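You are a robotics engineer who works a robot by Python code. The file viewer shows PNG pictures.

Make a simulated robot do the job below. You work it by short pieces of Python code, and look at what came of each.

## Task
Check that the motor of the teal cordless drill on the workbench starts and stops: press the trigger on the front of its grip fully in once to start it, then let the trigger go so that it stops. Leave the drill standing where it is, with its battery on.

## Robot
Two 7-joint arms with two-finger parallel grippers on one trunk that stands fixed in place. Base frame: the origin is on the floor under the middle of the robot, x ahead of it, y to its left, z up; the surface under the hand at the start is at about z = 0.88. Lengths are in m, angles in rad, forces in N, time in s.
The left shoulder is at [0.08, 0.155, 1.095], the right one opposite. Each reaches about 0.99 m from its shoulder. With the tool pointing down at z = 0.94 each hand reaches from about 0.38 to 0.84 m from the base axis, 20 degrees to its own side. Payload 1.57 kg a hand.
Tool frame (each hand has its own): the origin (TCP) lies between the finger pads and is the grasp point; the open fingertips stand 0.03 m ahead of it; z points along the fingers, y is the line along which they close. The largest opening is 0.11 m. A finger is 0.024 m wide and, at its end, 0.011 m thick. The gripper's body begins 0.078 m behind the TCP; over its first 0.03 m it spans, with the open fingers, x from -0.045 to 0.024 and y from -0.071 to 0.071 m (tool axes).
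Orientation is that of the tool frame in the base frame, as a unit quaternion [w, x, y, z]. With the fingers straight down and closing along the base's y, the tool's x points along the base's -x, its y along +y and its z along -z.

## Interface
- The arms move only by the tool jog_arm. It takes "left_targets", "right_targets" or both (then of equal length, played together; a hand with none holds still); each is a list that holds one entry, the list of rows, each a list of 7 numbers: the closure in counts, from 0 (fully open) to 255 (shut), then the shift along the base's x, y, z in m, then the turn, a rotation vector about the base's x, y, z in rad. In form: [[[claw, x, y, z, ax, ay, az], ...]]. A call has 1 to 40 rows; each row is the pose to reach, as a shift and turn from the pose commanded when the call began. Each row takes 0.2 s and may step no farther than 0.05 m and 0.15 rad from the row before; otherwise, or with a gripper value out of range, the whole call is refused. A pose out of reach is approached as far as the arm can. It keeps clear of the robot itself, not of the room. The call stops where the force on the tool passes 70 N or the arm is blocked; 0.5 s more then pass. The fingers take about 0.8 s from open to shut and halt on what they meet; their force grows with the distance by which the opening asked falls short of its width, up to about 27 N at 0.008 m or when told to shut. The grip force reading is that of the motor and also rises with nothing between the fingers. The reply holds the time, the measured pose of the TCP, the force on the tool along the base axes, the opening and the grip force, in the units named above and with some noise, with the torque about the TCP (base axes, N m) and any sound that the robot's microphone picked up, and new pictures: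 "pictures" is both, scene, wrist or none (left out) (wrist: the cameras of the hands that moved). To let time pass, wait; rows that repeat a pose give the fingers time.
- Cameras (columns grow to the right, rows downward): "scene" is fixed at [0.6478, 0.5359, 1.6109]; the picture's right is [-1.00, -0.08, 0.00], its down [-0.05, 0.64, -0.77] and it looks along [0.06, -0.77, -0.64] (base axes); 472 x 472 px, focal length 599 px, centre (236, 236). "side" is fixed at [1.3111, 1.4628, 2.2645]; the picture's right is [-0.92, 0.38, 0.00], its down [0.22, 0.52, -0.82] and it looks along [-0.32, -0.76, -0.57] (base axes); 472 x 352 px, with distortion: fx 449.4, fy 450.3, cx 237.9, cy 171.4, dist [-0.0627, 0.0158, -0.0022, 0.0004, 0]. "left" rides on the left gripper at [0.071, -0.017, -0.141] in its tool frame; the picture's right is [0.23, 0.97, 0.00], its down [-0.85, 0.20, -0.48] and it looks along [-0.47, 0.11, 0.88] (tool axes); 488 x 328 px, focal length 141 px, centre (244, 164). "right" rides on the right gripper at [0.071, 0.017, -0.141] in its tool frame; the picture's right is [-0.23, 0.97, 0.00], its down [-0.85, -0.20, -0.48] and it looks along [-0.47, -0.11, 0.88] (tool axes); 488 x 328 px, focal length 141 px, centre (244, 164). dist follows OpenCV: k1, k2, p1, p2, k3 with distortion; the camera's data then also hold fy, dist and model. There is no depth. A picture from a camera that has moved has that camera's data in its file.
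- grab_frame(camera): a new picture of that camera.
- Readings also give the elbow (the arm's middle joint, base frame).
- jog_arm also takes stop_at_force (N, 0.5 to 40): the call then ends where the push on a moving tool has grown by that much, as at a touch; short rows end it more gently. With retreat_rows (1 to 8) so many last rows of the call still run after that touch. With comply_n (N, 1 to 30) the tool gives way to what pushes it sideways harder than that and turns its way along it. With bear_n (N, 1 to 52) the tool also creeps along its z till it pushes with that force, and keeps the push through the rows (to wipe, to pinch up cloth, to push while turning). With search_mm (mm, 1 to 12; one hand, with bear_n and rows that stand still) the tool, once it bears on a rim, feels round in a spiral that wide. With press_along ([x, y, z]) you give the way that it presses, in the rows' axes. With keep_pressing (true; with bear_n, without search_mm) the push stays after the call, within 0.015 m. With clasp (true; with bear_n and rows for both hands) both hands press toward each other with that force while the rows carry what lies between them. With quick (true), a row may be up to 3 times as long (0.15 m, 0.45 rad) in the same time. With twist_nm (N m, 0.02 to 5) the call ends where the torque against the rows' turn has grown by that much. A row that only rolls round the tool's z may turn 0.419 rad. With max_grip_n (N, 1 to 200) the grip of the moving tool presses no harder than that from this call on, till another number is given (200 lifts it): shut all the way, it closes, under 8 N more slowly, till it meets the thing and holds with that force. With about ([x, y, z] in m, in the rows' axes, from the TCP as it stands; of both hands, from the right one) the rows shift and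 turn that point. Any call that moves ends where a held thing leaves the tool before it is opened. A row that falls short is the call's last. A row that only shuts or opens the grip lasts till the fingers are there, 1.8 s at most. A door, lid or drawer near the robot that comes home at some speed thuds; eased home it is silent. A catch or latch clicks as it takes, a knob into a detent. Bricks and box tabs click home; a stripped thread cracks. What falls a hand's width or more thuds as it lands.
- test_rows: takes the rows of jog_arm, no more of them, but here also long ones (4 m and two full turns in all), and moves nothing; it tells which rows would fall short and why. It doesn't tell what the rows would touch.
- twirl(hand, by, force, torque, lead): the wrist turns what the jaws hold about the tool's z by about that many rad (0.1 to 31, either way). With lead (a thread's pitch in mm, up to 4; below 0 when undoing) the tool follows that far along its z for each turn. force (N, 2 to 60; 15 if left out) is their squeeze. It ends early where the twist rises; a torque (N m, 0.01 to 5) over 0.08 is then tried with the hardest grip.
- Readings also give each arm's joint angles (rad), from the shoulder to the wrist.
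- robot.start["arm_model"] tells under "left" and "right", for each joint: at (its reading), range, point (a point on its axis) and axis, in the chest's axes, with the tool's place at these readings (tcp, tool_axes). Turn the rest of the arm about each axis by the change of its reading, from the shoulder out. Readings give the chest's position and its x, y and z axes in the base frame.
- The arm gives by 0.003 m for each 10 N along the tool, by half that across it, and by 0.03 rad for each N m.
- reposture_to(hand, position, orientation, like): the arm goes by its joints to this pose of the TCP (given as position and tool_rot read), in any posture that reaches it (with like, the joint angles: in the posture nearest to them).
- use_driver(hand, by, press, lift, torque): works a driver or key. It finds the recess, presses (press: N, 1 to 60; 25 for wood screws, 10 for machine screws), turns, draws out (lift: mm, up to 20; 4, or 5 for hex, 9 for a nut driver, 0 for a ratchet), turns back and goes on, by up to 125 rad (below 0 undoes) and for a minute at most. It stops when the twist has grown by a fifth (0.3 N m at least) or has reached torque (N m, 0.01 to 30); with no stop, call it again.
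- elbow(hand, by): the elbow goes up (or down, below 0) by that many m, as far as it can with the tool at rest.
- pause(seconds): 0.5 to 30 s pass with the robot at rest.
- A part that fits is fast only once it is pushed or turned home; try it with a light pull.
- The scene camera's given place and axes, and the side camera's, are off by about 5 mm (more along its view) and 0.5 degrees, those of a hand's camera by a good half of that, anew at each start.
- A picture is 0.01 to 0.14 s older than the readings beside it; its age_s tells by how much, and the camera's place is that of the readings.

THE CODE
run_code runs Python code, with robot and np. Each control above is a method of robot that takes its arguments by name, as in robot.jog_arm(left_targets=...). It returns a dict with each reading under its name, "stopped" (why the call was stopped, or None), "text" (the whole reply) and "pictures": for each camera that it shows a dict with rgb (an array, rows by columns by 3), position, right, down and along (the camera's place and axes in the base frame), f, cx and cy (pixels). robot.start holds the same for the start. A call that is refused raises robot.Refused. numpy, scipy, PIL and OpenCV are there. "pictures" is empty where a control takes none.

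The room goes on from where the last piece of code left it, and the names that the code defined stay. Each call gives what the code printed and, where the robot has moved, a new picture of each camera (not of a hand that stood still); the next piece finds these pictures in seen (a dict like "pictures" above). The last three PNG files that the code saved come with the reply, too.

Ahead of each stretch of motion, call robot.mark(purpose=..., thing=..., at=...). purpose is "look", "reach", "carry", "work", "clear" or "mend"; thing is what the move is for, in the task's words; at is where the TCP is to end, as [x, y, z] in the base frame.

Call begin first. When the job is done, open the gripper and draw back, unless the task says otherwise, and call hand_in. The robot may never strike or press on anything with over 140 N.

Request:
begin()

```text
The code runs in /workdir/runs/start0.
time: 0.0
left_position: [0.494, 0.1385, 1.1619]
left_tool_rot: [-0.001, 0.0, 1.0, 0.0]
left_force: [-0.5, -1.2, 0.5]
left_moment: [0.0, -0.01, -0.04]
left_gripper_width: 0.11
left_finger_force: 0.1
left_joint angles: [-0.141, 0.094, 0.017, 1.824, -0.169, 1.251, 0.215]
left_elbow: [0.1561, 0.2042, 1.4803]
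right_position: [0.4717, -0.2012, 1.1905]
right_tool_rot: [-0.001, 0.0, 1.0, 0.0]
right_force: [0.3, -1.0, -0.1]
right_moment: [0.0, -0.01, 0.0]
right_gripper_width: 0.1098
right_finger_force: 0.0
right_joint angles: [-0.035, 0.009, -0.014, 1.813, -0.164, 1.325, 0.061]
right_elbow: [0.1234, -0.216, 1.4828]
chest position: [0.0825, 0.0002, 1.0956]
chest axes: [[1.0, 0.0, -0.0025], [0.0, 1.0, 0.0001], [0.0025, -0.0001, 1.0]]
at 0 s; pictures: scene, right, left, side
```

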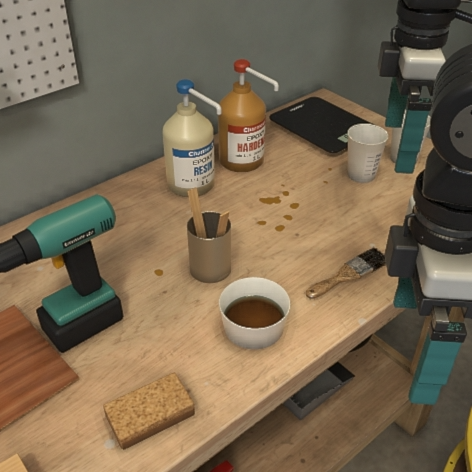

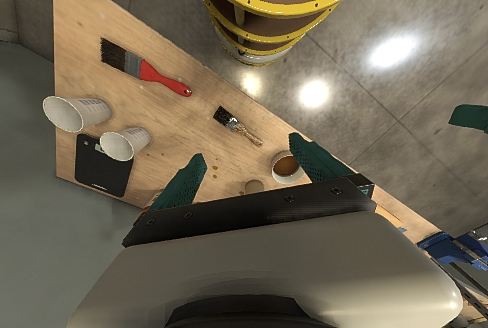

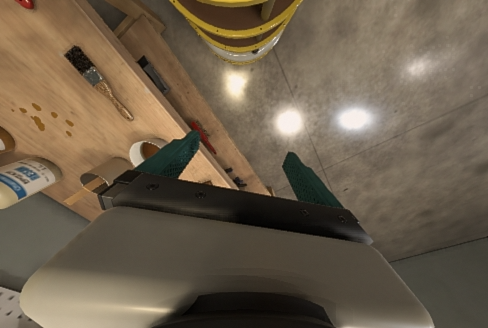

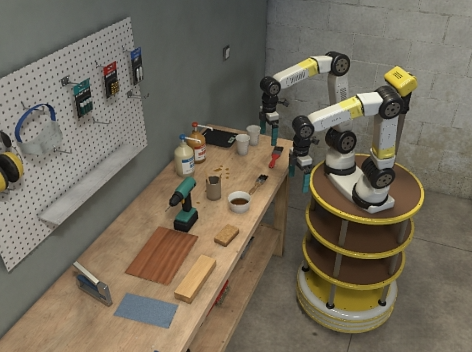

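```python
from PIL import Image
import cv2
print(robot.start.keys())
P=robot.start['pictures']
for k,v in P.items():
    print(k,{a:b for a,b in v.items() if a!='rgb'})
print(robot.start['arm_model'])
def crop(rgb,box,s,name):
    im=Image.fromarray(np.asarray(rgb).astype(np.uint8)).crop(box)
    im=im.resize((im.width*s,im.height*s),Image.BICUBIC); im.save(name)
crop(P['scene']['rgb'],(0,180,150,370),6,'a.png')
crop(P['side']['rgb'],(140,150,260,260),8,'b.png')
crop(P['side']['rgb'],(0,0,472,352),2,'c.png')
```

```text
dict_keys(['stopped', 'text', 'time', 'left_position', 'left_tool_rot', 'left_force', 'left_moment', 'left_gripper_width', 'left_finger_force', 'left_joint angles', 'left_elbow', 'right_position', 'right_tool_rot', 'right_force', 'right_moment', 'right_gripper_width', 'right_finger_force', 'right_joint angles', 'right_elbow', 'chest position', 'chest axes', 'pictures', 'arm_model'])
scene {'position': array([0.6478, 0.5359, 1.6109]), 'right': array([-0.9969, -0.0782,  0.    ]), 'down': array([-0.0501,  0.6385, -0.768 ]), 'along': array([ 0.0601, -0.7656, -0.6405]), 'f': 598.9, 'cx': 236.0, 'cy': 236.0, 'age_s': 0.027}
right {'position': array([ 0.4022, -0.1853,  1.3312]), 'right': array([2.288e-01, 9.735e-01, 7.000e-04]), 'down': array([ 0.8556, -0.2014,  0.4768]), 'along': array([ 0.4642, -0.1085, -0.879 ]), 'f': 141.0, 'cx': 244.0, 'cy': 164.0, 'age_s': 0.044}
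left {'position': array([0.4229, 0.1219, 1.3034]), 'right': array([-2.278e-01,  9.737e-01, -4.000e-04]), 'down': array([0.855 , 0.2002, 0.4785]), 'along': array([ 0.466 ,  0.1087, -0.878 ]), 'f': 141.0, 'cx': 244.0, 'cy': 164.0, 'age_s': 0.027}
side {'position': array([1.3111, 1.4628, 2.2645]), 'right': array([-0.9231,  0.3845,  0.    ]), 'down': array([ 0.2176,  0.5225, -0.8244]), 'along': array([-0.317 , -0.7611, -0.566 ]), 'f': 449.4, 'cx': 237.9, 'cy': 171.4, 'fy': 450.3, 'dist': array([-0.0627,  0.0158, -0.0022,  0.0004,  0.    ]), 'model': 'radial', 'age_s': 0.05}
{'left': {'at': [-0.1412, 0.09477, 0.0178, 1.82352, -0.16842, 1.25175, 0.21415], 'range': [[-2.25147, 2.25147], [-1.46608, 2.05949], [-2.56563, 2.56563], [0.03491, 2.56563], [-2.86234, 2.86234], [-2.00713, 2.00713], [-3.00197, 3.00197]], 'point': [[-0.0024, 0.1312, -0.1478], [-0.0027, 0.1551, 0.0003], [0.008, 0.1723, 0.1162], [0.0709, 0.2056, 0.3841], [0.1872, 0.187, 0.3857], [0.4069, 0.1392, 0.3124], [0.4072, 0.1392, 0.2424]], 'axis': [[-0.0025, 0.1594, 0.9872], [0.1412, 0.9774, -0.1575], [-0.0912, -0.1456, -0.9851], [0.1588, 0.9745, -0.1587], [-0.929, 0.2018, 0.31], [0.2125, 0.9772, 0.0007], [-0.004, 0.0001, 1.0]], 'slides': [False, False, False, False, False, False, False], 'tcp': [0.4079, 0.1392, 0.0694], 'tool_axes': [[-1.0, 0.0, -0.004], [0.0, 1.0, -0.0001], [0.004, -0.0001, -1.0]]}, 'right': {'at': [-0.03508, 0.00838, -0.01466, 1.81427, -0.16493, 1.32401, 0.06109], 'range': [[-2.25147, 2.25147], [-1.46608, 2.05949], [-2.56563, 2.56563], [0.03491, 2.56563], [-2.86234, 2.86234], [-2.00713, 2.00713], [-3.00197, 3.00197]], 'point': [[-0.0024, -0.131, -0.1477], [-0.0027, -0.1549, 0.0003], [-0.002, -0.1736, 0.1165], [0.0381, -0.2164, 0.3874], [0.1555, -0.2155, 0.3976], [0.3846, -0.2016, 0.3407], [0.3849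, -0.2016, 0.2707]], 'axis': [[0.0025, 0.1592, -0.9872], [-0.0354, 0.9866, 0.159], [0.0059, -0.1589, 0.9873], [-0.0207, 0.9871, 0.159], [0.9688, 0.0591, -0.2405], [-0.061, 0.9981, -0.0004], [0.0039, -0.0001, -1.0]], 'slides': [False, False, False, False, False, False, False], 'tcp': [0.3855, -0.2016, 0.0977], 'tool_axes': [[-1.0, 0.0, -0.0039], [0.0, 1.0, -0.0001], [0.0039, -0.0001, -1.0]]}}
at 0 s; pictures: a.png, b.png, c.png
```

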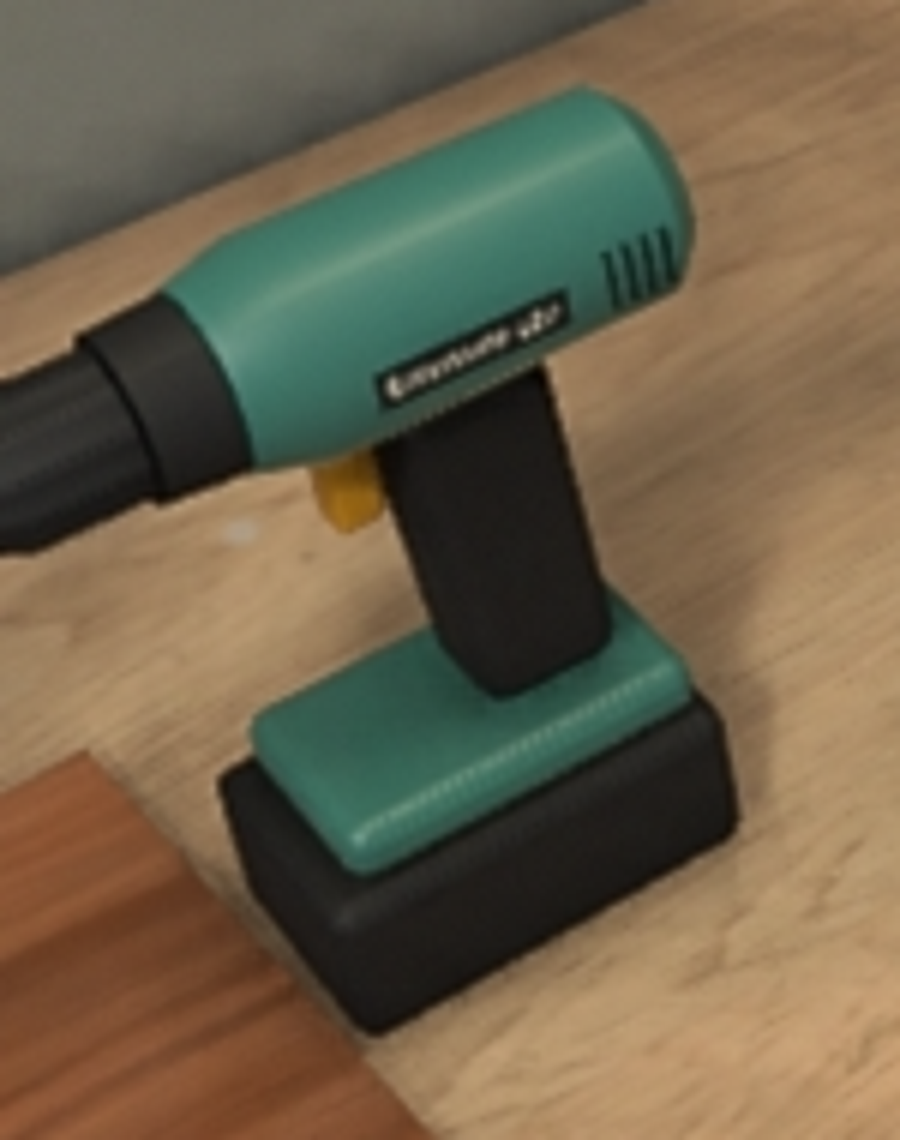

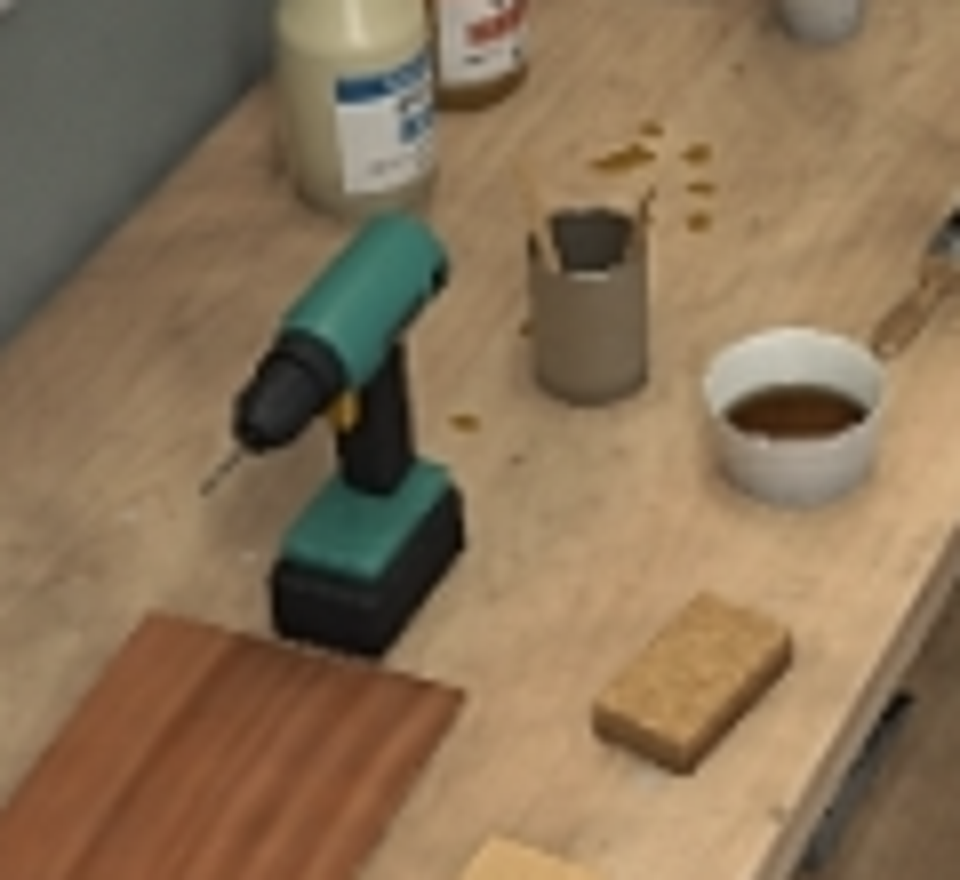

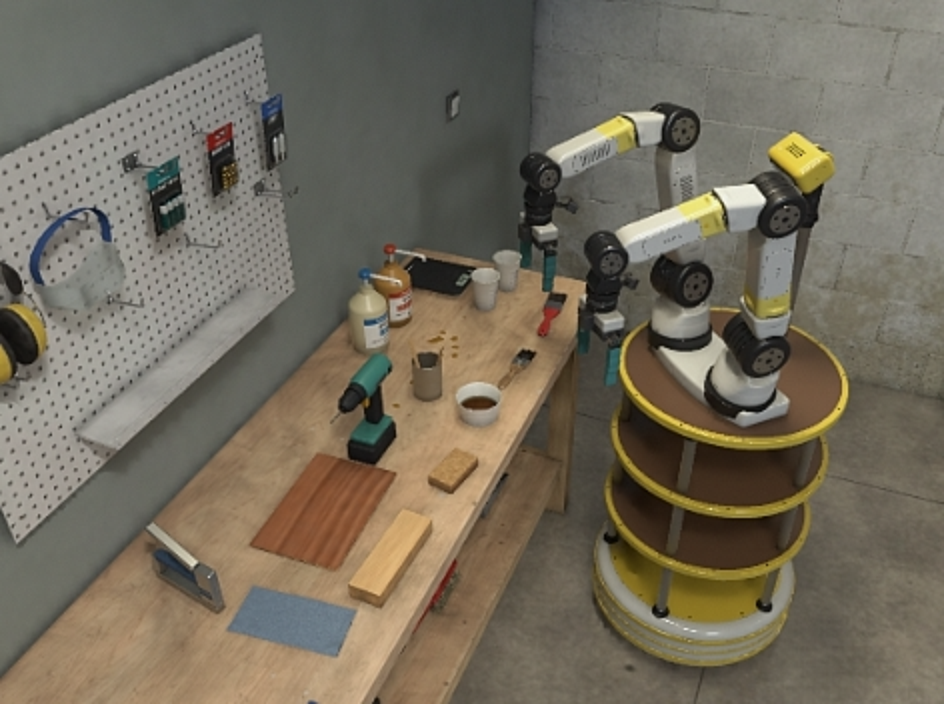

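```python
def avg(cam,n=8):
    fs=[robot.grab_frame(camera=cam) for _ in range(n)]
    f0=fs[0]
    if 'pictures' in f0: fs=[f['pictures'][cam] for f in fs]
    d=dict(fs[0]); d['rgb']=np.mean([f['rgb'].astype(float) for f in fs],0)
    return d
SC=avg('scene'); SD=avg('side')
def ray(c,u,v):
    if 'dist' in c and c['dist'] is not None:
        K=np.array([[c['f'],0,c['cx']],[0,c.get('fy',c['f']),c['cy']],[0,0,1]])
        x,y=cv2.undistortPoints(np.array([[[u,v]]],float),K,np.array(c['dist'],float))[0,0]
    else:
        x=(u-c['cx'])/c['f']; y=(v-c['cy'])/c['f']
    d=x*np.array(c['right'])+y*np.array(c['down'])+np.array(c['along'])
    return np.array(c['position']),d/np.linalg.norm(d)
def proj(c,p):
    q=np.array(p)-np.array(c['position'])
    X=np.array([q@c['right'],q@c['down'],q@c['along']])
    x,y=X[0]/X[2],X[1]/X[2]
    if 'dist' in c and c['dist'] is not None:
        k1,k2,p1,p2,k3=c['dist']; r=x*x+y*y
        s=1+k1*r+k2*r*r+k3*r**3
        x,y=x*s+2*p1*x*y+p2*(r+2*x*x), y*s+p1*(r+2*y*y)+2*p2*x*y
    return np.array([c['cx']+c['f']*x,c['cy']+c.get('fy',c['f'])*y])
def tri(*rs):
    A=np.zeros((3,3));b=np.zeros(3)
    for o,d in rs:
        M=np.eye(3)-np.outer(d,d);A+=M;b+=M@o
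    p=np.linalg.solve(A,b)
    return p,[round(float(np.linalg.norm((np.eye(3)-np.outer(d,d))@(p-o))),4) for o,d in rs]
def onz(c,u,v,z):
    o,d=ray(c,u,v); return o+d*(z-o[2])/d[2]
def gcrop(rgb,box,s,name,g=0.7):
    a=(np.clip(np.asarray(rgb,float),0,255)/255)**g*255
    crop(a,box,s,name)
gcrop(SC['rgb'],(0,180,150,370),6,'a.png')
gcrop(SD['rgb'],(155,168,215,240),14,'b.png')
sc=lambda x,y:ray(SC,x/6,180+y/6)
sd=lambda x,y:ray(SD,140+x/8,150+y/8)
print('trigger',tri(sc(348,500),sd(345,410)))
print('batt near corner bottom',tri(sc(375,1035),sd(378,655)))
print('batt rear corner bottom',tri(sc(738,825),sd(465,545)))
print('board corner',tri(sc(88,750),sd(152,612)))
print('teal corner',tri(sc(358,845),sd(373,565)))
print('drop',tri(ray(SC,159,272.5),sd(463,422)))
```

```text
trigger (array([ 0.93993133, -0.05176646,  1.05139602]), [0.0021, 0.0021])
batt near corner bottom (array([ 0.94551956, -0.00678699,  0.91327542]), [0.0031, 0.0031])
batt rear corner bottom (array([ 0.87109353, -0.07843997,  0.91474359]), [0.0047, 0.0047])
board corner (array([ 1.05218539, -0.09693493,  0.90892819]), [0.0043, 0.0043])
teal corner (array([ 0.94159562, -0.01620486,  0.97110814]), [0.0037, 0.0037])
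drop (array([ 0.83483393, -0.18794101,  0.91240006]), [0.0031, 0.0031])
at 0 s; pictures: a.png, b.png
```

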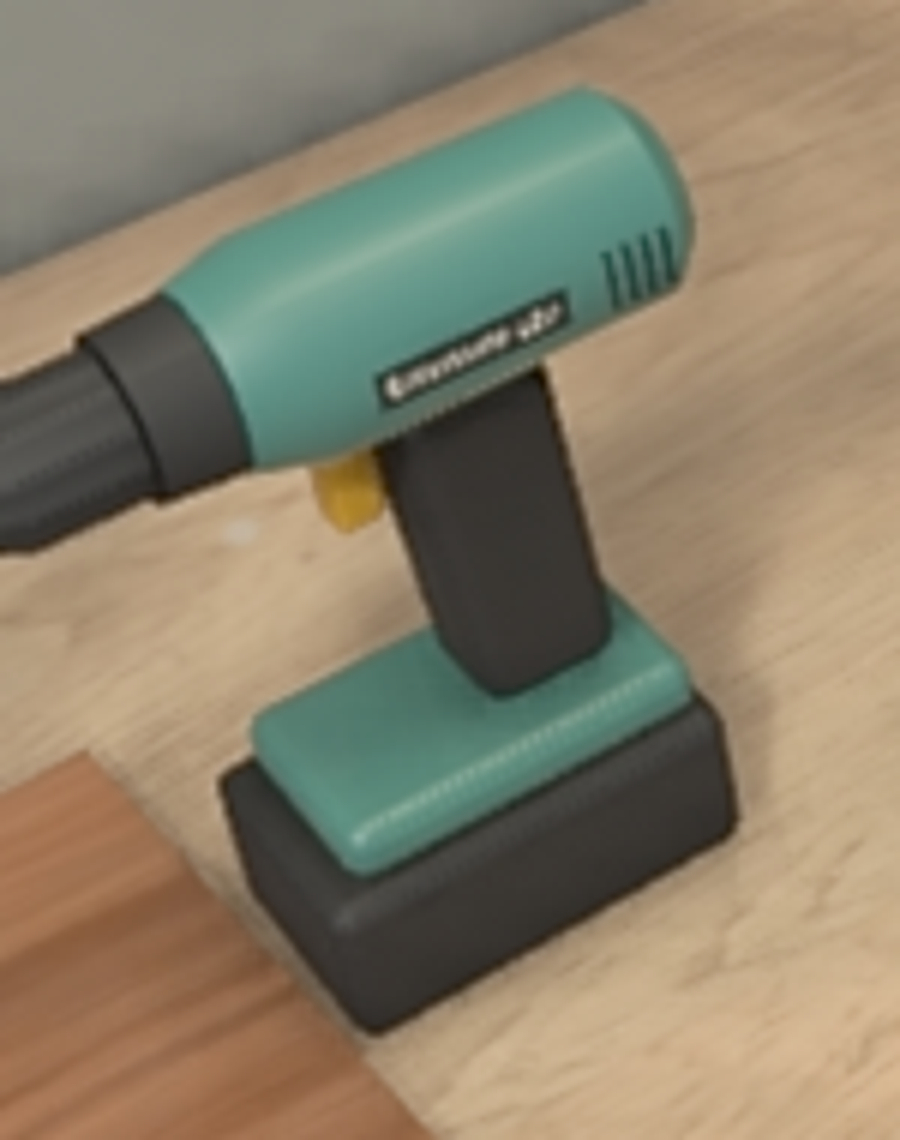

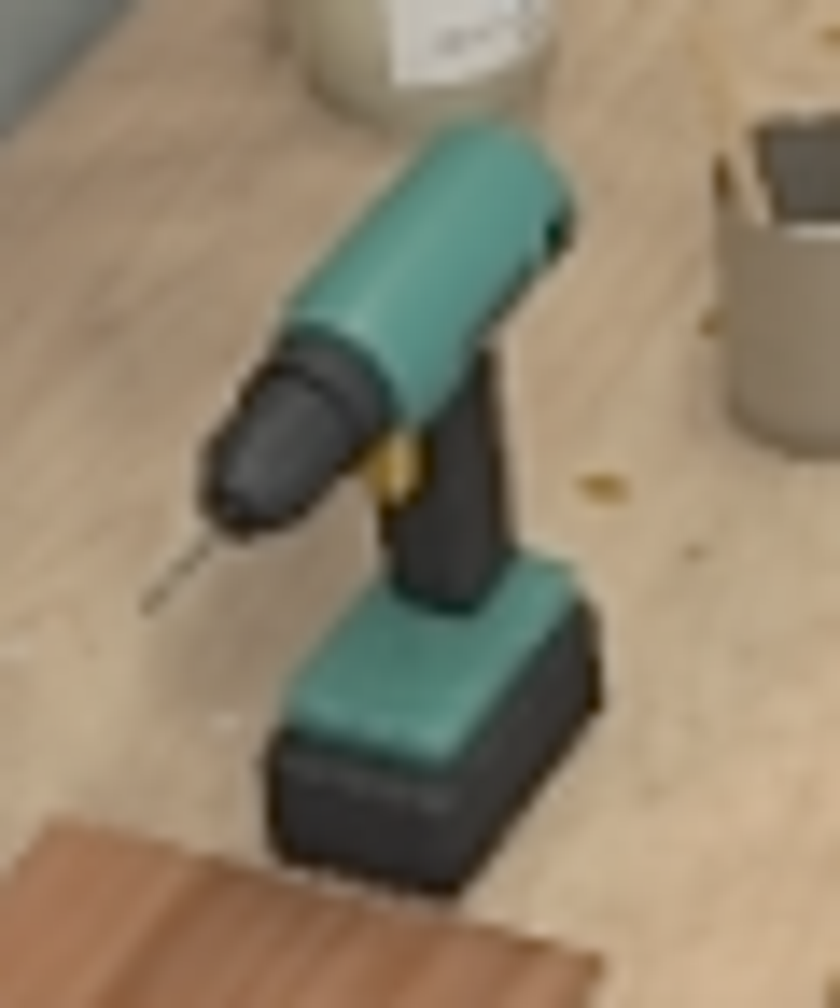

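```python
LC=avg('left'); RC=avg('right')
gcrop(SC['rgb'],(140,60,472,440),3,'a.png',0.9)
gcrop(LC['rgb'],(0,20,240,240),4,'b.png',0.9)
gcrop(RC['rgb'],(30,20,330,220),4,'c.png',0.9)
```

```text
at 0 s; pictures: a.png, b.png, c.png
```

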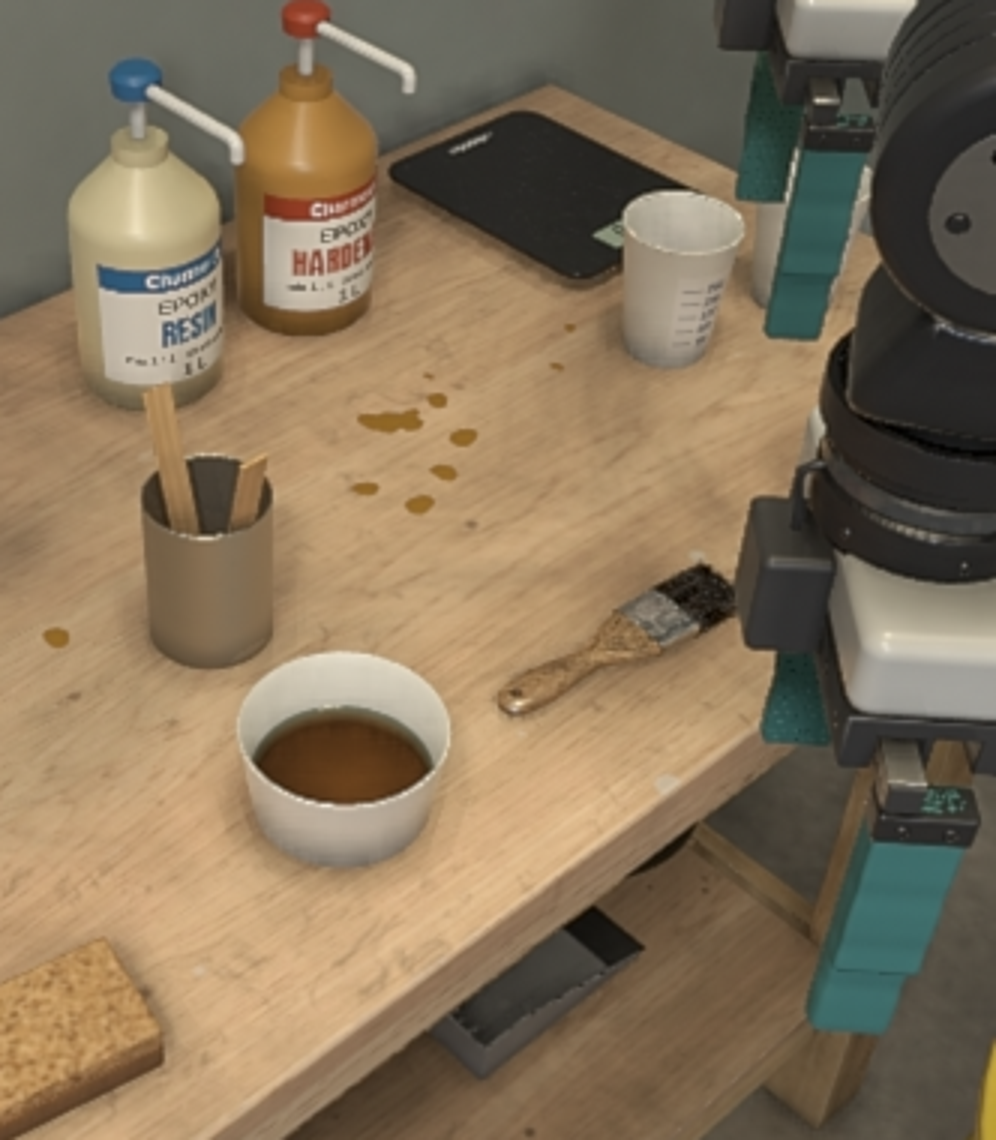

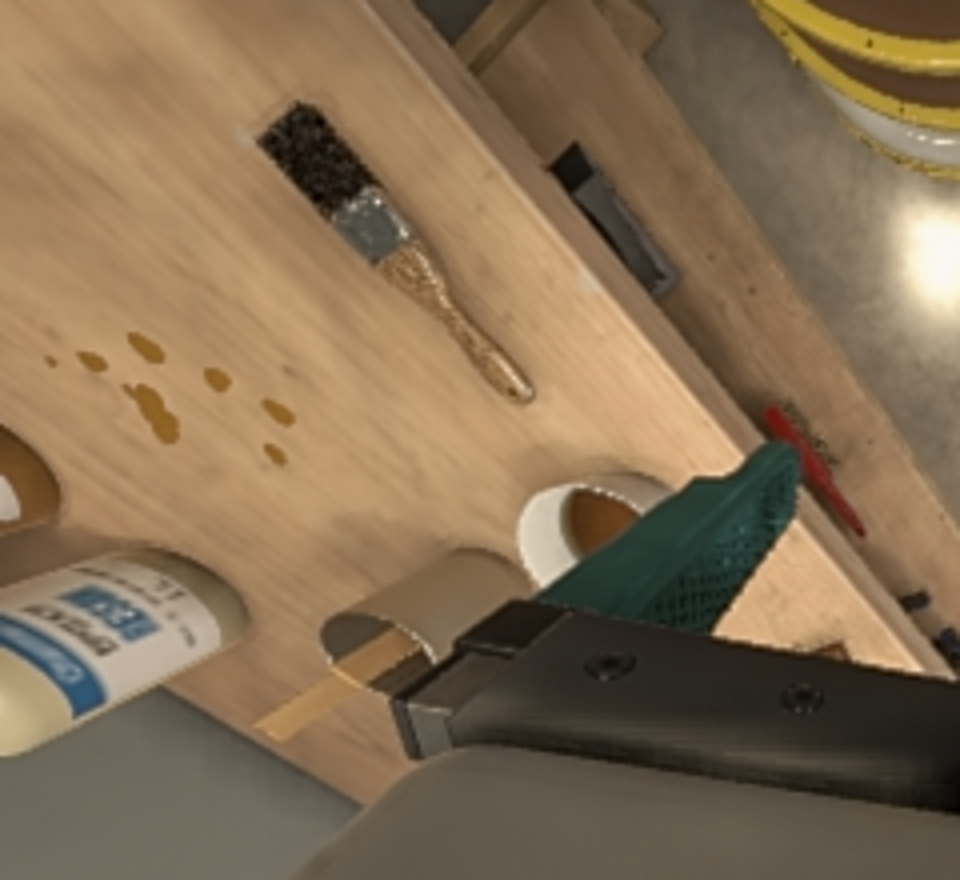

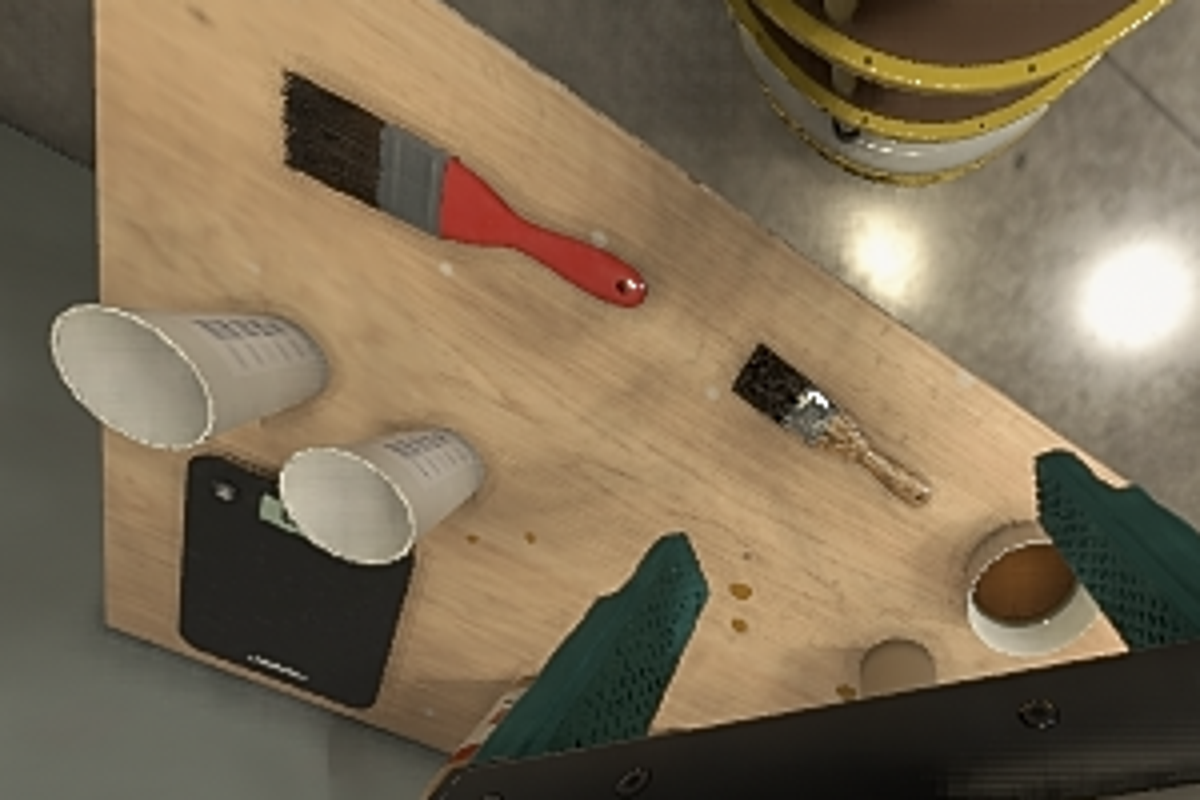

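```python
gcrop(SD['rgb'],(170,110,330,260),7,'a.png',0.9)
gcrop(SD['rgb'],(250,70,340,200),8,'b.png',0.7)
gcrop(SC['rgb'],(360,0,472,420),3,'c.png',0.7)
```

```text
at 0 s; pictures: a.png, b.png, c.png
```

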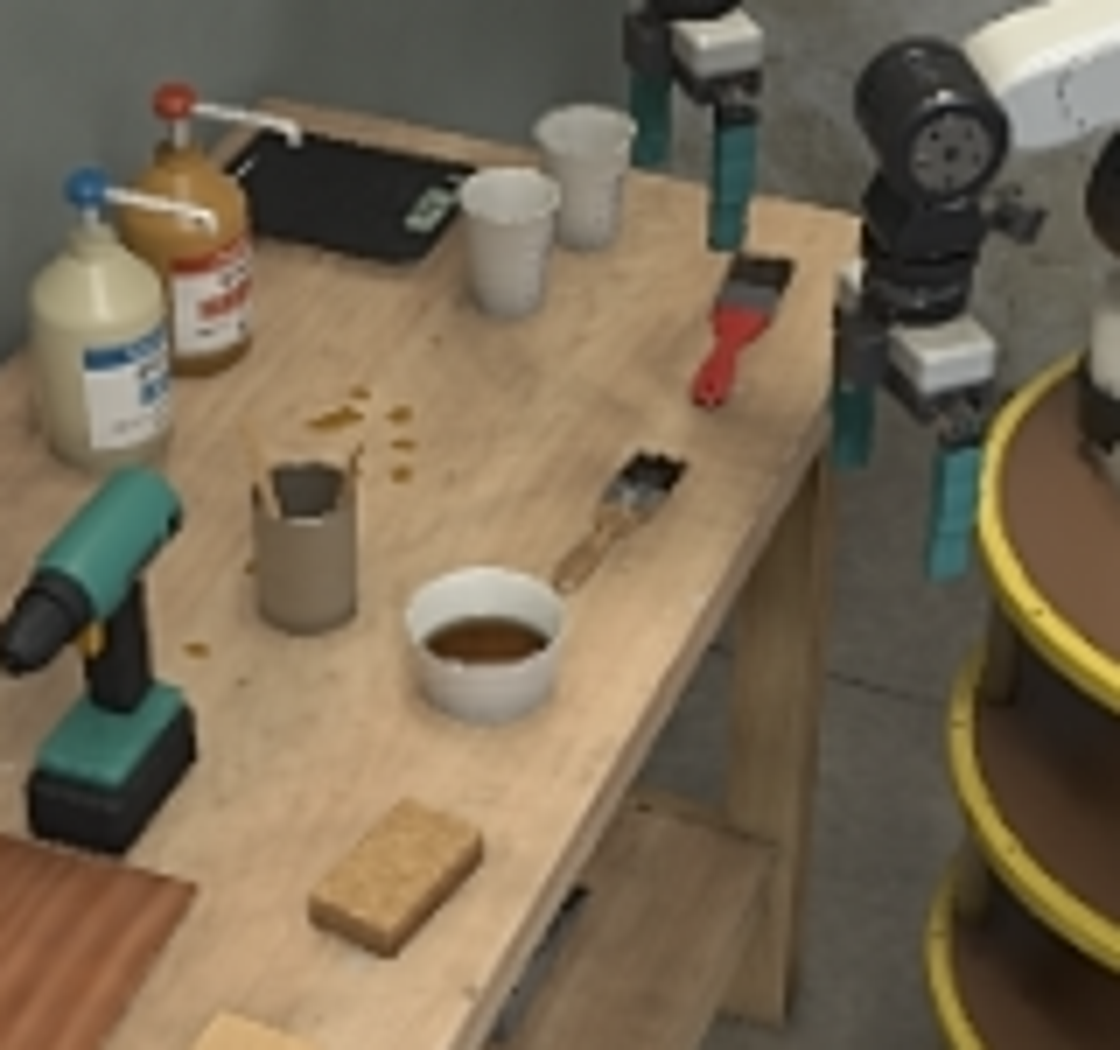

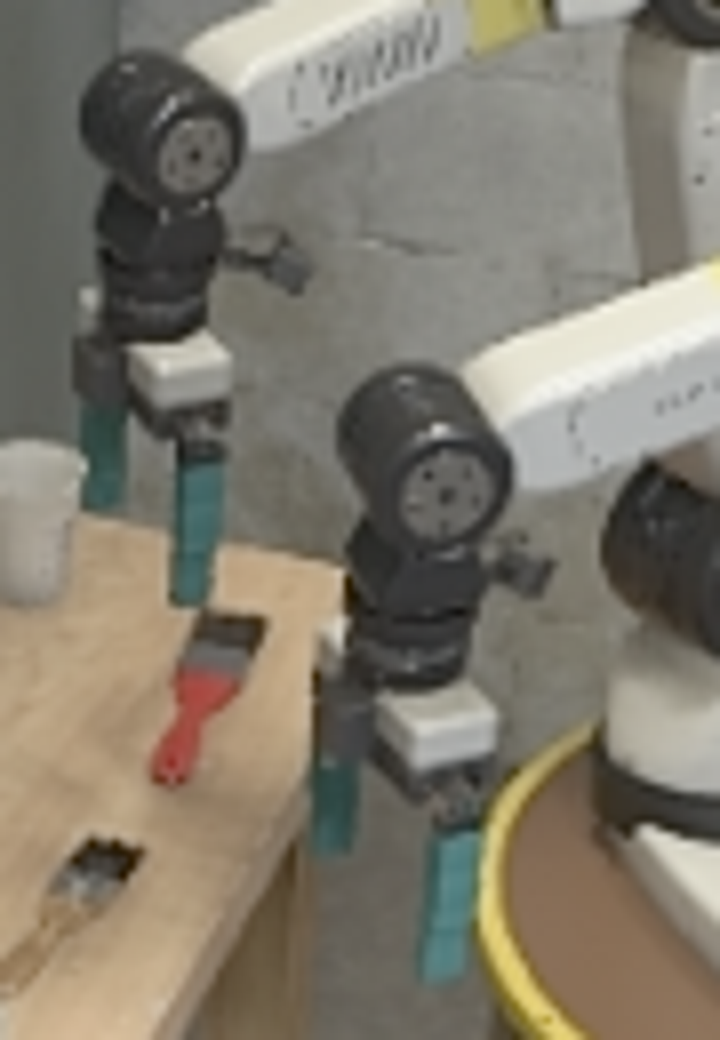

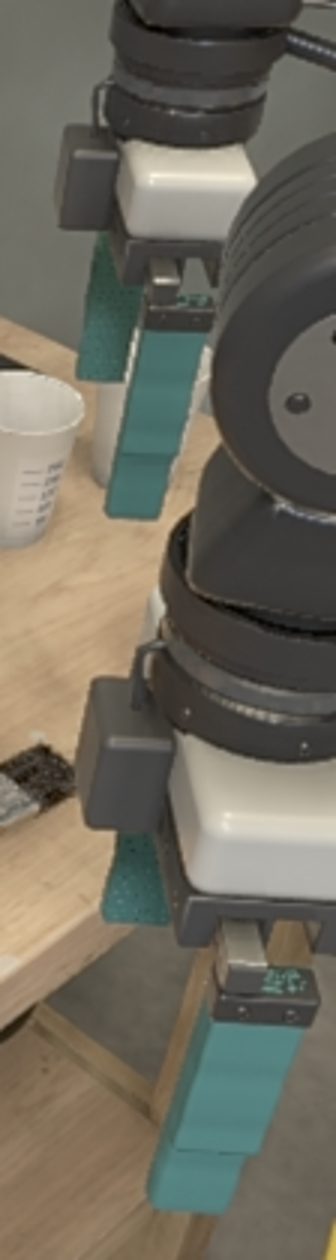

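```python
from scipy.optimize import least_squares
from scipy.spatial.transform import Rotation as Rot
S3=lambda x,y:(140+x/3,60+y/3); L4=lambda x,y:(x/4,20+y/4); R4=lambda x,y:(30+x/4,20+y/4); D7=lambda x,y:(170+x/7,110+y/7); D8=lambda x,y:(250+x/8,70+y/8)
obs={
'd1':dict(S=S3(437,400),L=L4(92,361),D=D7(359,393)),
'd2':dict(S=S3(463,437),L=L4(146,348),D=D7(400,413)),
'd3':dict(S=S3(443,472),L=L4(217,379),D=D7(402,444)),
'd4':dict(S=S3(420,504),L=L4(279,412),D=D7(401,474),R=R4(740,591)),
'd5':dict(S=S3(365,488),L=L4(275,454),R=R4(739,625)),
'sm':dict(S=S3(429,375),L=L4(51,361)),
'dk':dict(S=S3(471,524),L=L4(289,371),R=R4(747,556)),
's1':dict(S=S3(570,327),R=R4(472,539)),
's2':dict(S=S3(557,366),R=R4(530,538)),
'wb':dict(S=S3(697,556),L=L4(247,135),R=R4(712,393)),
'we':dict(S=S3(667,784),L=L4(589,283),R=R4(965,379)),
'co':dict(S=S3(551,85),R=R4(105,625),D=D7(262,98)),
'ld':dict(S=S3(56,636),D=D7(196,649)),
'dk2':dict(S=S3(73,696),D=D7(243,682)),
}
lp=np.array(robot.start['left_position']);rp=np.array(robot.start['right_position'])
known=[(lp+[0,.066,-.03],dict(S=S3(845,1031),D=D8(444,982))),(lp+[0,-.055,-.03],dict(S=S3(795,743),D=D8(334,853))),
(rp+[0,.066,-.03],dict(S=S3(793,337),D=D8(190,605))),(rp+[0,-.055,-.03],dict(D=D8(102,508)))]
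cams0=dict(S=SC,D=SD,L=LC,R=RC)
def adj(c,p):
    d=dict(c);R=Rot.from_rotvec(p[3:6])
    d['position']=np.array(c['position'])+p[:3]
    for k in('right','down','along'): d[k]=R.apply(c[k])
    return d
names=list(obs)
def unpack(x):
    return {k:adj(cams0[k],x[6*i:6*i+6]) for i,k in enumerate('SDLR')},x[24],x[25:].reshape(-1,2)
def res(x):
    cs,z,pts=unpack(x);r=[]
    for i,k in enumerate('SDLR'):
        s=1 if k in'SD' else .6
        r+=list(x[6*i:6*i+3]/(.005*s))+list(x[6*i+3:6*i+6]/(.007*s))
    r.append((z-.88)/.01)
    for n,p in zip(names,pts):
        for k,uv in obs[n].items(): r+=list((proj(cs[k],[*p,z])-uv)/.4)
    for p,o in known:
        for k,uv in o.items(): r+=list((proj(cs[k],p)-uv)/.8)
    return np.array(r)
x0=np.r_[np.zeros(24),.88,np.array([onz(SC,*obs[n]['S'],.88)[:2] for n in names]).ravel()]
sol=least_squares(res,x0,loss='soft_l1')
cs,zt,pts=unpack(sol.x)
np.set_printoptions(precision=4,suppress=True,linewidth=150)
print(sol.x[:24].reshape(4,6),zt); print(np.round(res(sol.x)[25:],1))
S,D=cs['S'],cs['D']
sc=lambda x,y:ray(S,x/6,180+y/6)
sd=lambda x,y:ray(D,140+x/8,150+y/8)
sd14=lambda x,y:ray(D,155+x/14,168+y/14)
print('trigger',tri(sc(348,500),sd(345,410)))
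print('trigger bottom',tri(sc(345,530),sd14(395,503)))
print('batt near corner bottom',tri(sc(375,1035),sd(378,655)))
print('batt rear corner bottom',tri(sc(738,825),sd(465,545)))
print('board corner',tri(sc(88,750),sd(152,612)))
print('teal corner',tri(sc(358,845),sd(373,565)))
for n,uv in dict(near=(375,1035),rear=(738,825),far=(247,890)).items(): print(n,onz(S,uv[0]/6,180+uv[1]/6,zt))
print('sponge',[onz(S,*uv,zt+.025) for uv in[(104,403),(174,373),(194,405),(121,441)]])
print('bowl',onz(S,254,303,zt+.055),'cup',onz(S,209,224,zt+.1))
```

```text
[[-0.0077  0.0064 -0.0022  0.0053  0.0013  0.0036]
 [ 0.0012 -0.0013 -0.002   0.002  -0.0077 -0.0005]
 [ 0.0013  0.001  -0.0033  0.0035  0.0008  0.0012]
 [-0.0013 -0.0003 -0.0008  0.0008  0.0008  0.0019]] 0.882247771229517
[ 0.  -0.1  0.2 -0.2 -0.3  0.   0.1 -0.3  0.2 -0.2 -0.5  0.6  0.3 -0.3  0.1  0.4  0.   0.3 -0.3  0.1 -0.1 -0.3 -0.  -0.2  0.1 -0.   0.1  0.   0.1
  0.  -0.2  0.2 -0.4  0.6 -0.3 -0.3 -0.  -0.1  0.3 -0.1 -0.4  0.  -0.1  0.2 -0.2 -0.1  0.   0.  -0.   0.1  0.6 -0.1 -0.6  1.2  0.5 -0.3 -0.3  0.
  0.1 -0.2 -0.1 -0.2  0.1 -0.3  0.3  0.2  0.5 -0.5 -0.1  0.   0.2 -0.3 -0.1 -0.   0.3 -0.2  0.8 -0.3 -0.3 -0.4 -0.1  0.1 -0.5  0.2 -0.5  0.9  0.1
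  0.2  0.   0.4]
trigger (array([ 0.9452, -0.0655,  1.0271]), [0.0012, 0.0012])
trigger bottom (array([ 0.9471, -0.0634,  1.0165]), [0.0007, 0.0007])
batt near corner bottom (array([ 0.9509, -0.0182,  0.8868]), [0.0021, 0.0021])
batt rear corner bottom (array([ 0.8749, -0.0951,  0.8843]), [0.0002, 0.0002])
board corner (array([ 1.0596, -0.1084,  0.8843]), [0.0004, 0.0004])
teal corner (array([ 0.9469, -0.0285,  0.9454]), [0.0008, 0.0008])
near [ 0.9517 -0.0192  0.8822]
rear [ 0.8756 -0.0972  0.8822]
far [ 1.0001 -0.0638  0.8822]
sponge [array([0.8582, 0.0805, 0.9072]), array([0.771 , 0.0231, 0.9072]), array([0.7354, 0.0735, 0.9072]), array([0.822 , 0.1349, 0.9072])]
bowl [ 0.6641 -0.0947  0.9372] cup [ 0.7476 -0.2254  0.9822]
at 0 s; pictures: none, as the robot has not moved
```

```python
def frame(yaw): return np.array([np.cos(yaw),np.sin(yaw),0]),np.array([-np.sin(yaw),np.cos(yaw),0])
# yaw from horizontal edges in the scene picture
for nm,a,b,z in [('batt bottom',(400,1028),(725,838),zt),('teal ridge',(380,832),(660,664),.946),('label top',(378,376),(566,290),1.06),('label bot',(388,410),(572,322),1.05),('top silhouette',(240,235),(570,88),1.09)]:
    p=onz(S,a[0]/6,180+a[1]/6,z);q=onz(S,b[0]/6,180+b[1]/6,z);print(nm,np.degrees(np.arctan2(*(p-q)[[1,0]])))
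O=np.array([0.938,-0.0805,0]);yaw=np.radians(45.7);U,W=frame(yaw)
def onw(r,w):
    o,d=r;p=o+d*((w-(o-O)@W)/(d@W));return np.array([(p-O)@U,(p-O)@W,p[2]])
for nm,xy,w in [('trig bot front near',(345,532),.007),('trig bot rear near',(383,515),.007),('trig far front bottom',(318,500),-.007),('trig top front far',(310,470),-.007),
 ('grip bot front near',(500,697),.015),('grip bot rear near',(612,645),.013),('grip bot front far',(440,650),-.013),('grip top rear',(545,368),.013),('grip top front far',(378,447),-.013),('top sil',(400,160),-.018),('bot sil',(470,400),.018)]:
    print(nm,onw(sc(*xy),w))
for nm,xy,w in [('bit tip',(143,612),0),('chuck tip',(235,520),0),('trig bottom',(392,503),0),('trig top',(392,437),0)]:
    print(nm,onw(sd14(*xy),w))
gcrop(SC['rgb'],(40,235,115,305),14,'a.png',0.5)
```

```text
batt bottom 46.0232211137212
teal ridge 48.88370656748797
label top 44.38122927054806
label bot 45.449765911334055
top silhouette 45.783663132621186
trig bot front near [0.0191 0.007  1.0183]
trig bot rear near [0.0091 0.007  1.0177]
trig far front bottom [ 0.0188 -0.007   1.0187]
trig top front far [ 0.0188 -0.007   1.0285]
grip bot front near [-0.0059  0.015   0.9512]
grip bot rear near [-0.039   0.013   0.9465]
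grip bot front far [-0.0039 -0.013   0.9481]
grip top rear [-0.0363  0.013   1.0427]
grip top front far [-0.0009 -0.013   1.0203]
top sil [-0.0246 -0.018   1.0939]
bot sil [-0.0141  0.018   1.0485]
bit tip [0.1581 0.     1.0777]
chuck tip [0.1029 0.     1.0708]
trig bottom [ 0.0108 -0.      1.0082]
trig top [0.0068 0.     1.0319]
at 0 s; pictures: a.png
```

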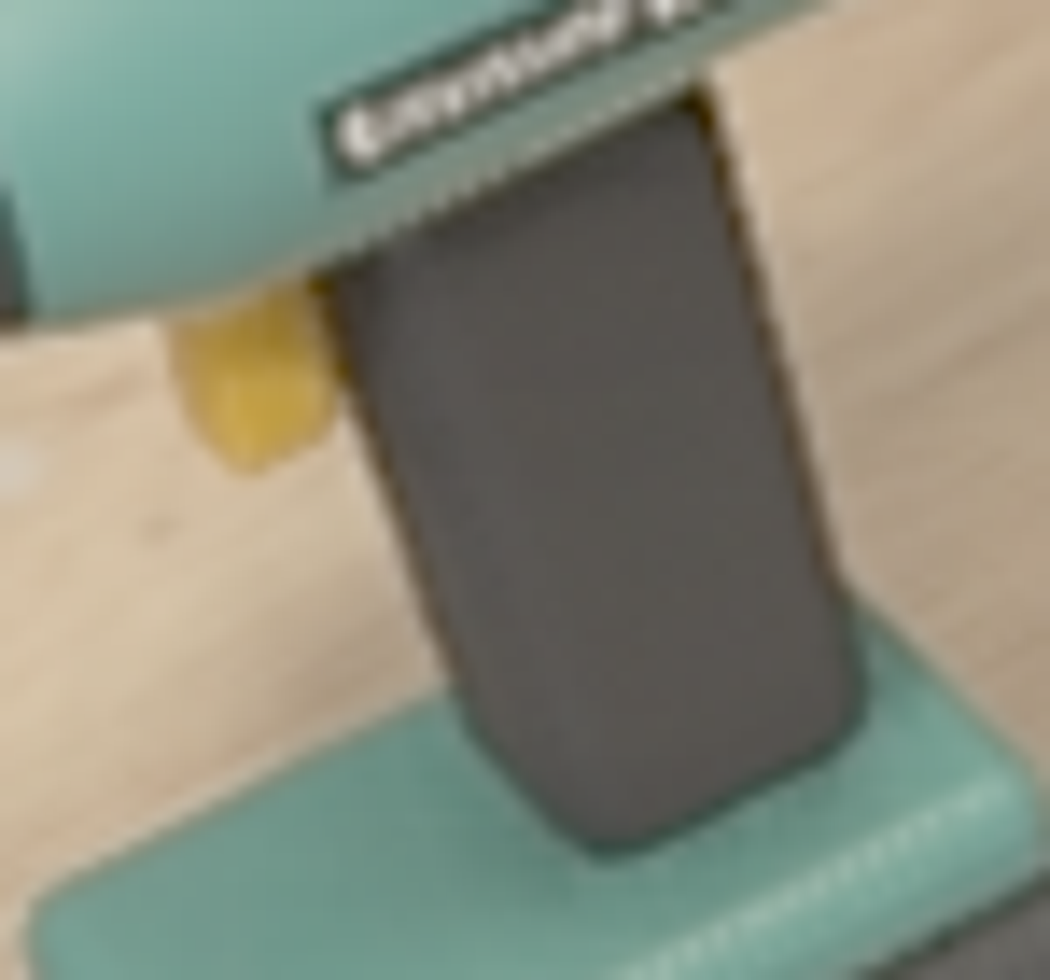

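```python
def q2R(q): return Rot.from_quat([q[1],q[2],q[3],q[0]])
def toolR(yaw,pitch):
    U,W=frame(yaw); z=-W*np.cos(pitch)+np.array([0,0,-np.sin(pitch)]); y=U; x=np.cross(y,z)
    return Rot.from_matrix(np.c_[x,y,z])
pitch=np.radians(10); Rt=toolR(yaw,pitch); Zt=Rt.as_matrix()[:,2]
G=O+U*(-0.010)+np.array([0,0,1.023])
PRE=G-Zt*0.075
p0=lp.copy(); R0=q2R(robot.start['left_tool_rot'])
rv=(Rt*R0.inv()).as_rotvec(); print(G,PRE,rv,np.linalg.norm(rv))
N=20
ss=lambda t:t*t*(3-2*t)
c1=p0+np.array([.12,0,-.01]); c2=PRE-Zt*0.12
rows=[]
for i in range(1,N+1):
    t=ss(i/N); p=(1-t)**3*p0+3*(1-t)**2*t*c1+3*(1-t)*t*t*c2+t**3*PRE
    rows.append([0,*(p-p0),*(rv*ss(min(1,i/(N-1))))])
a=np.array(rows);print(np.linalg.norm(np.diff(a[:,1:4],axis=0),axis=1).max(),np.linalg.norm(np.diff(a[:,4:],axis=0),axis=1).max())
r=robot.test_rows(left_targets=[rows+[[0,*(G+Zt*.01-p0),*rv]]]);print(r['text'])
```

```text
[ 0.931  -0.0877  1.023 ] [ 0.8782 -0.0361  1.036 ] [-0.5386 -1.3232 -0.6406] 1.5656764029953427
0.03705851075606198 0.12349189882205572
every row is in reach
at 0 s; pictures: scene, side
```

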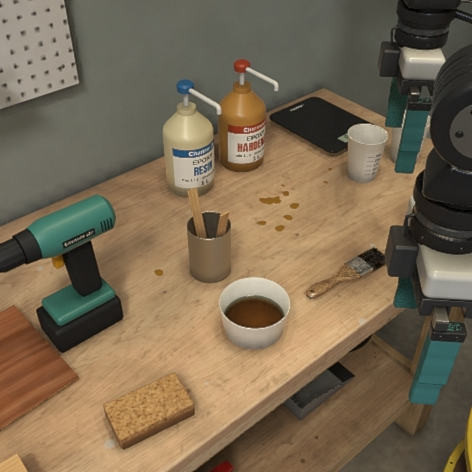

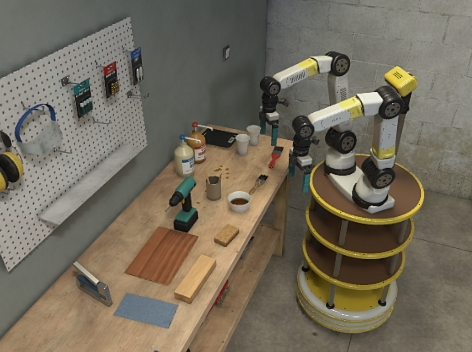

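```python
PRE=G-Zt*0.08; c2=PRE-Zt*0.12
rows=[]
for i in range(1,N+1):
    t=ss(i/N); p=(1-t)**3*p0+3*(1-t)**2*t*c1+3*(1-t)*t*t*c2+t**3*PRE
    rows.append([0,*(p-p0),*(rv*ss(min(1,i/(N-1))))])
robot.mark(purpose='reach',thing="the teal drill's trigger and grip",at=list(map(float,PRE)))
r=robot.jog_arm(left_targets=[[list(map(float,x)) for x in rows]]);print(r['text'])
L1=avg('left',6);S1=avg('scene',6)
gcrop(L1['rgb'],(130,60,370,260),5,'a.png',0.7)
gcrop(S1['rgb'],(0,180,240,400),5,'b.png',0.7)
```

```text
time: 5.1
left_position: [0.8718, -0.0336, 1.0381]
left_tool_rot: [0.596, 0.287, 0.709, -0.243]
left_force: [-0.6, -0.2, 0.0]
left_moment: [0.0, -0.03, 0.03]
left_gripper_width: 0.11
left_finger_force: 0.1
left_joint angles: [0.578, 1.365, 1.241, 1.389, 0.127, 0.005, -1.548]
left_elbow: [0.4251, 0.3445, 1.1328]
right_position: [0.4719, -0.2011, 1.1909]
right_tool_rot: [-0.001, 0.0, 1.0, 0.0]
right_force: [-0.4, -0.3, 0.6]
right_moment: [0.01, -0.03, 0.0]
right_gripper_width: 0.1098
right_finger_force: 0.0
right_joint angles: [-0.035, 0.007, -0.014, 1.815, -0.164, 1.326, 0.061]
right_elbow: [0.1189, -0.2182, 1.4807]
left joints allow a turn about the tool's z of: [4.363, -5.76]
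chest position: [0.0844, 0.0008, 1.094]
chest axes: [[1.0, 0.0, -0.0034], [0.0, 1.0, -0.0001], [0.0034, 0.0001, 1.0]]
at 5 s; pictures: scene, left, side, a.png, b.png
```

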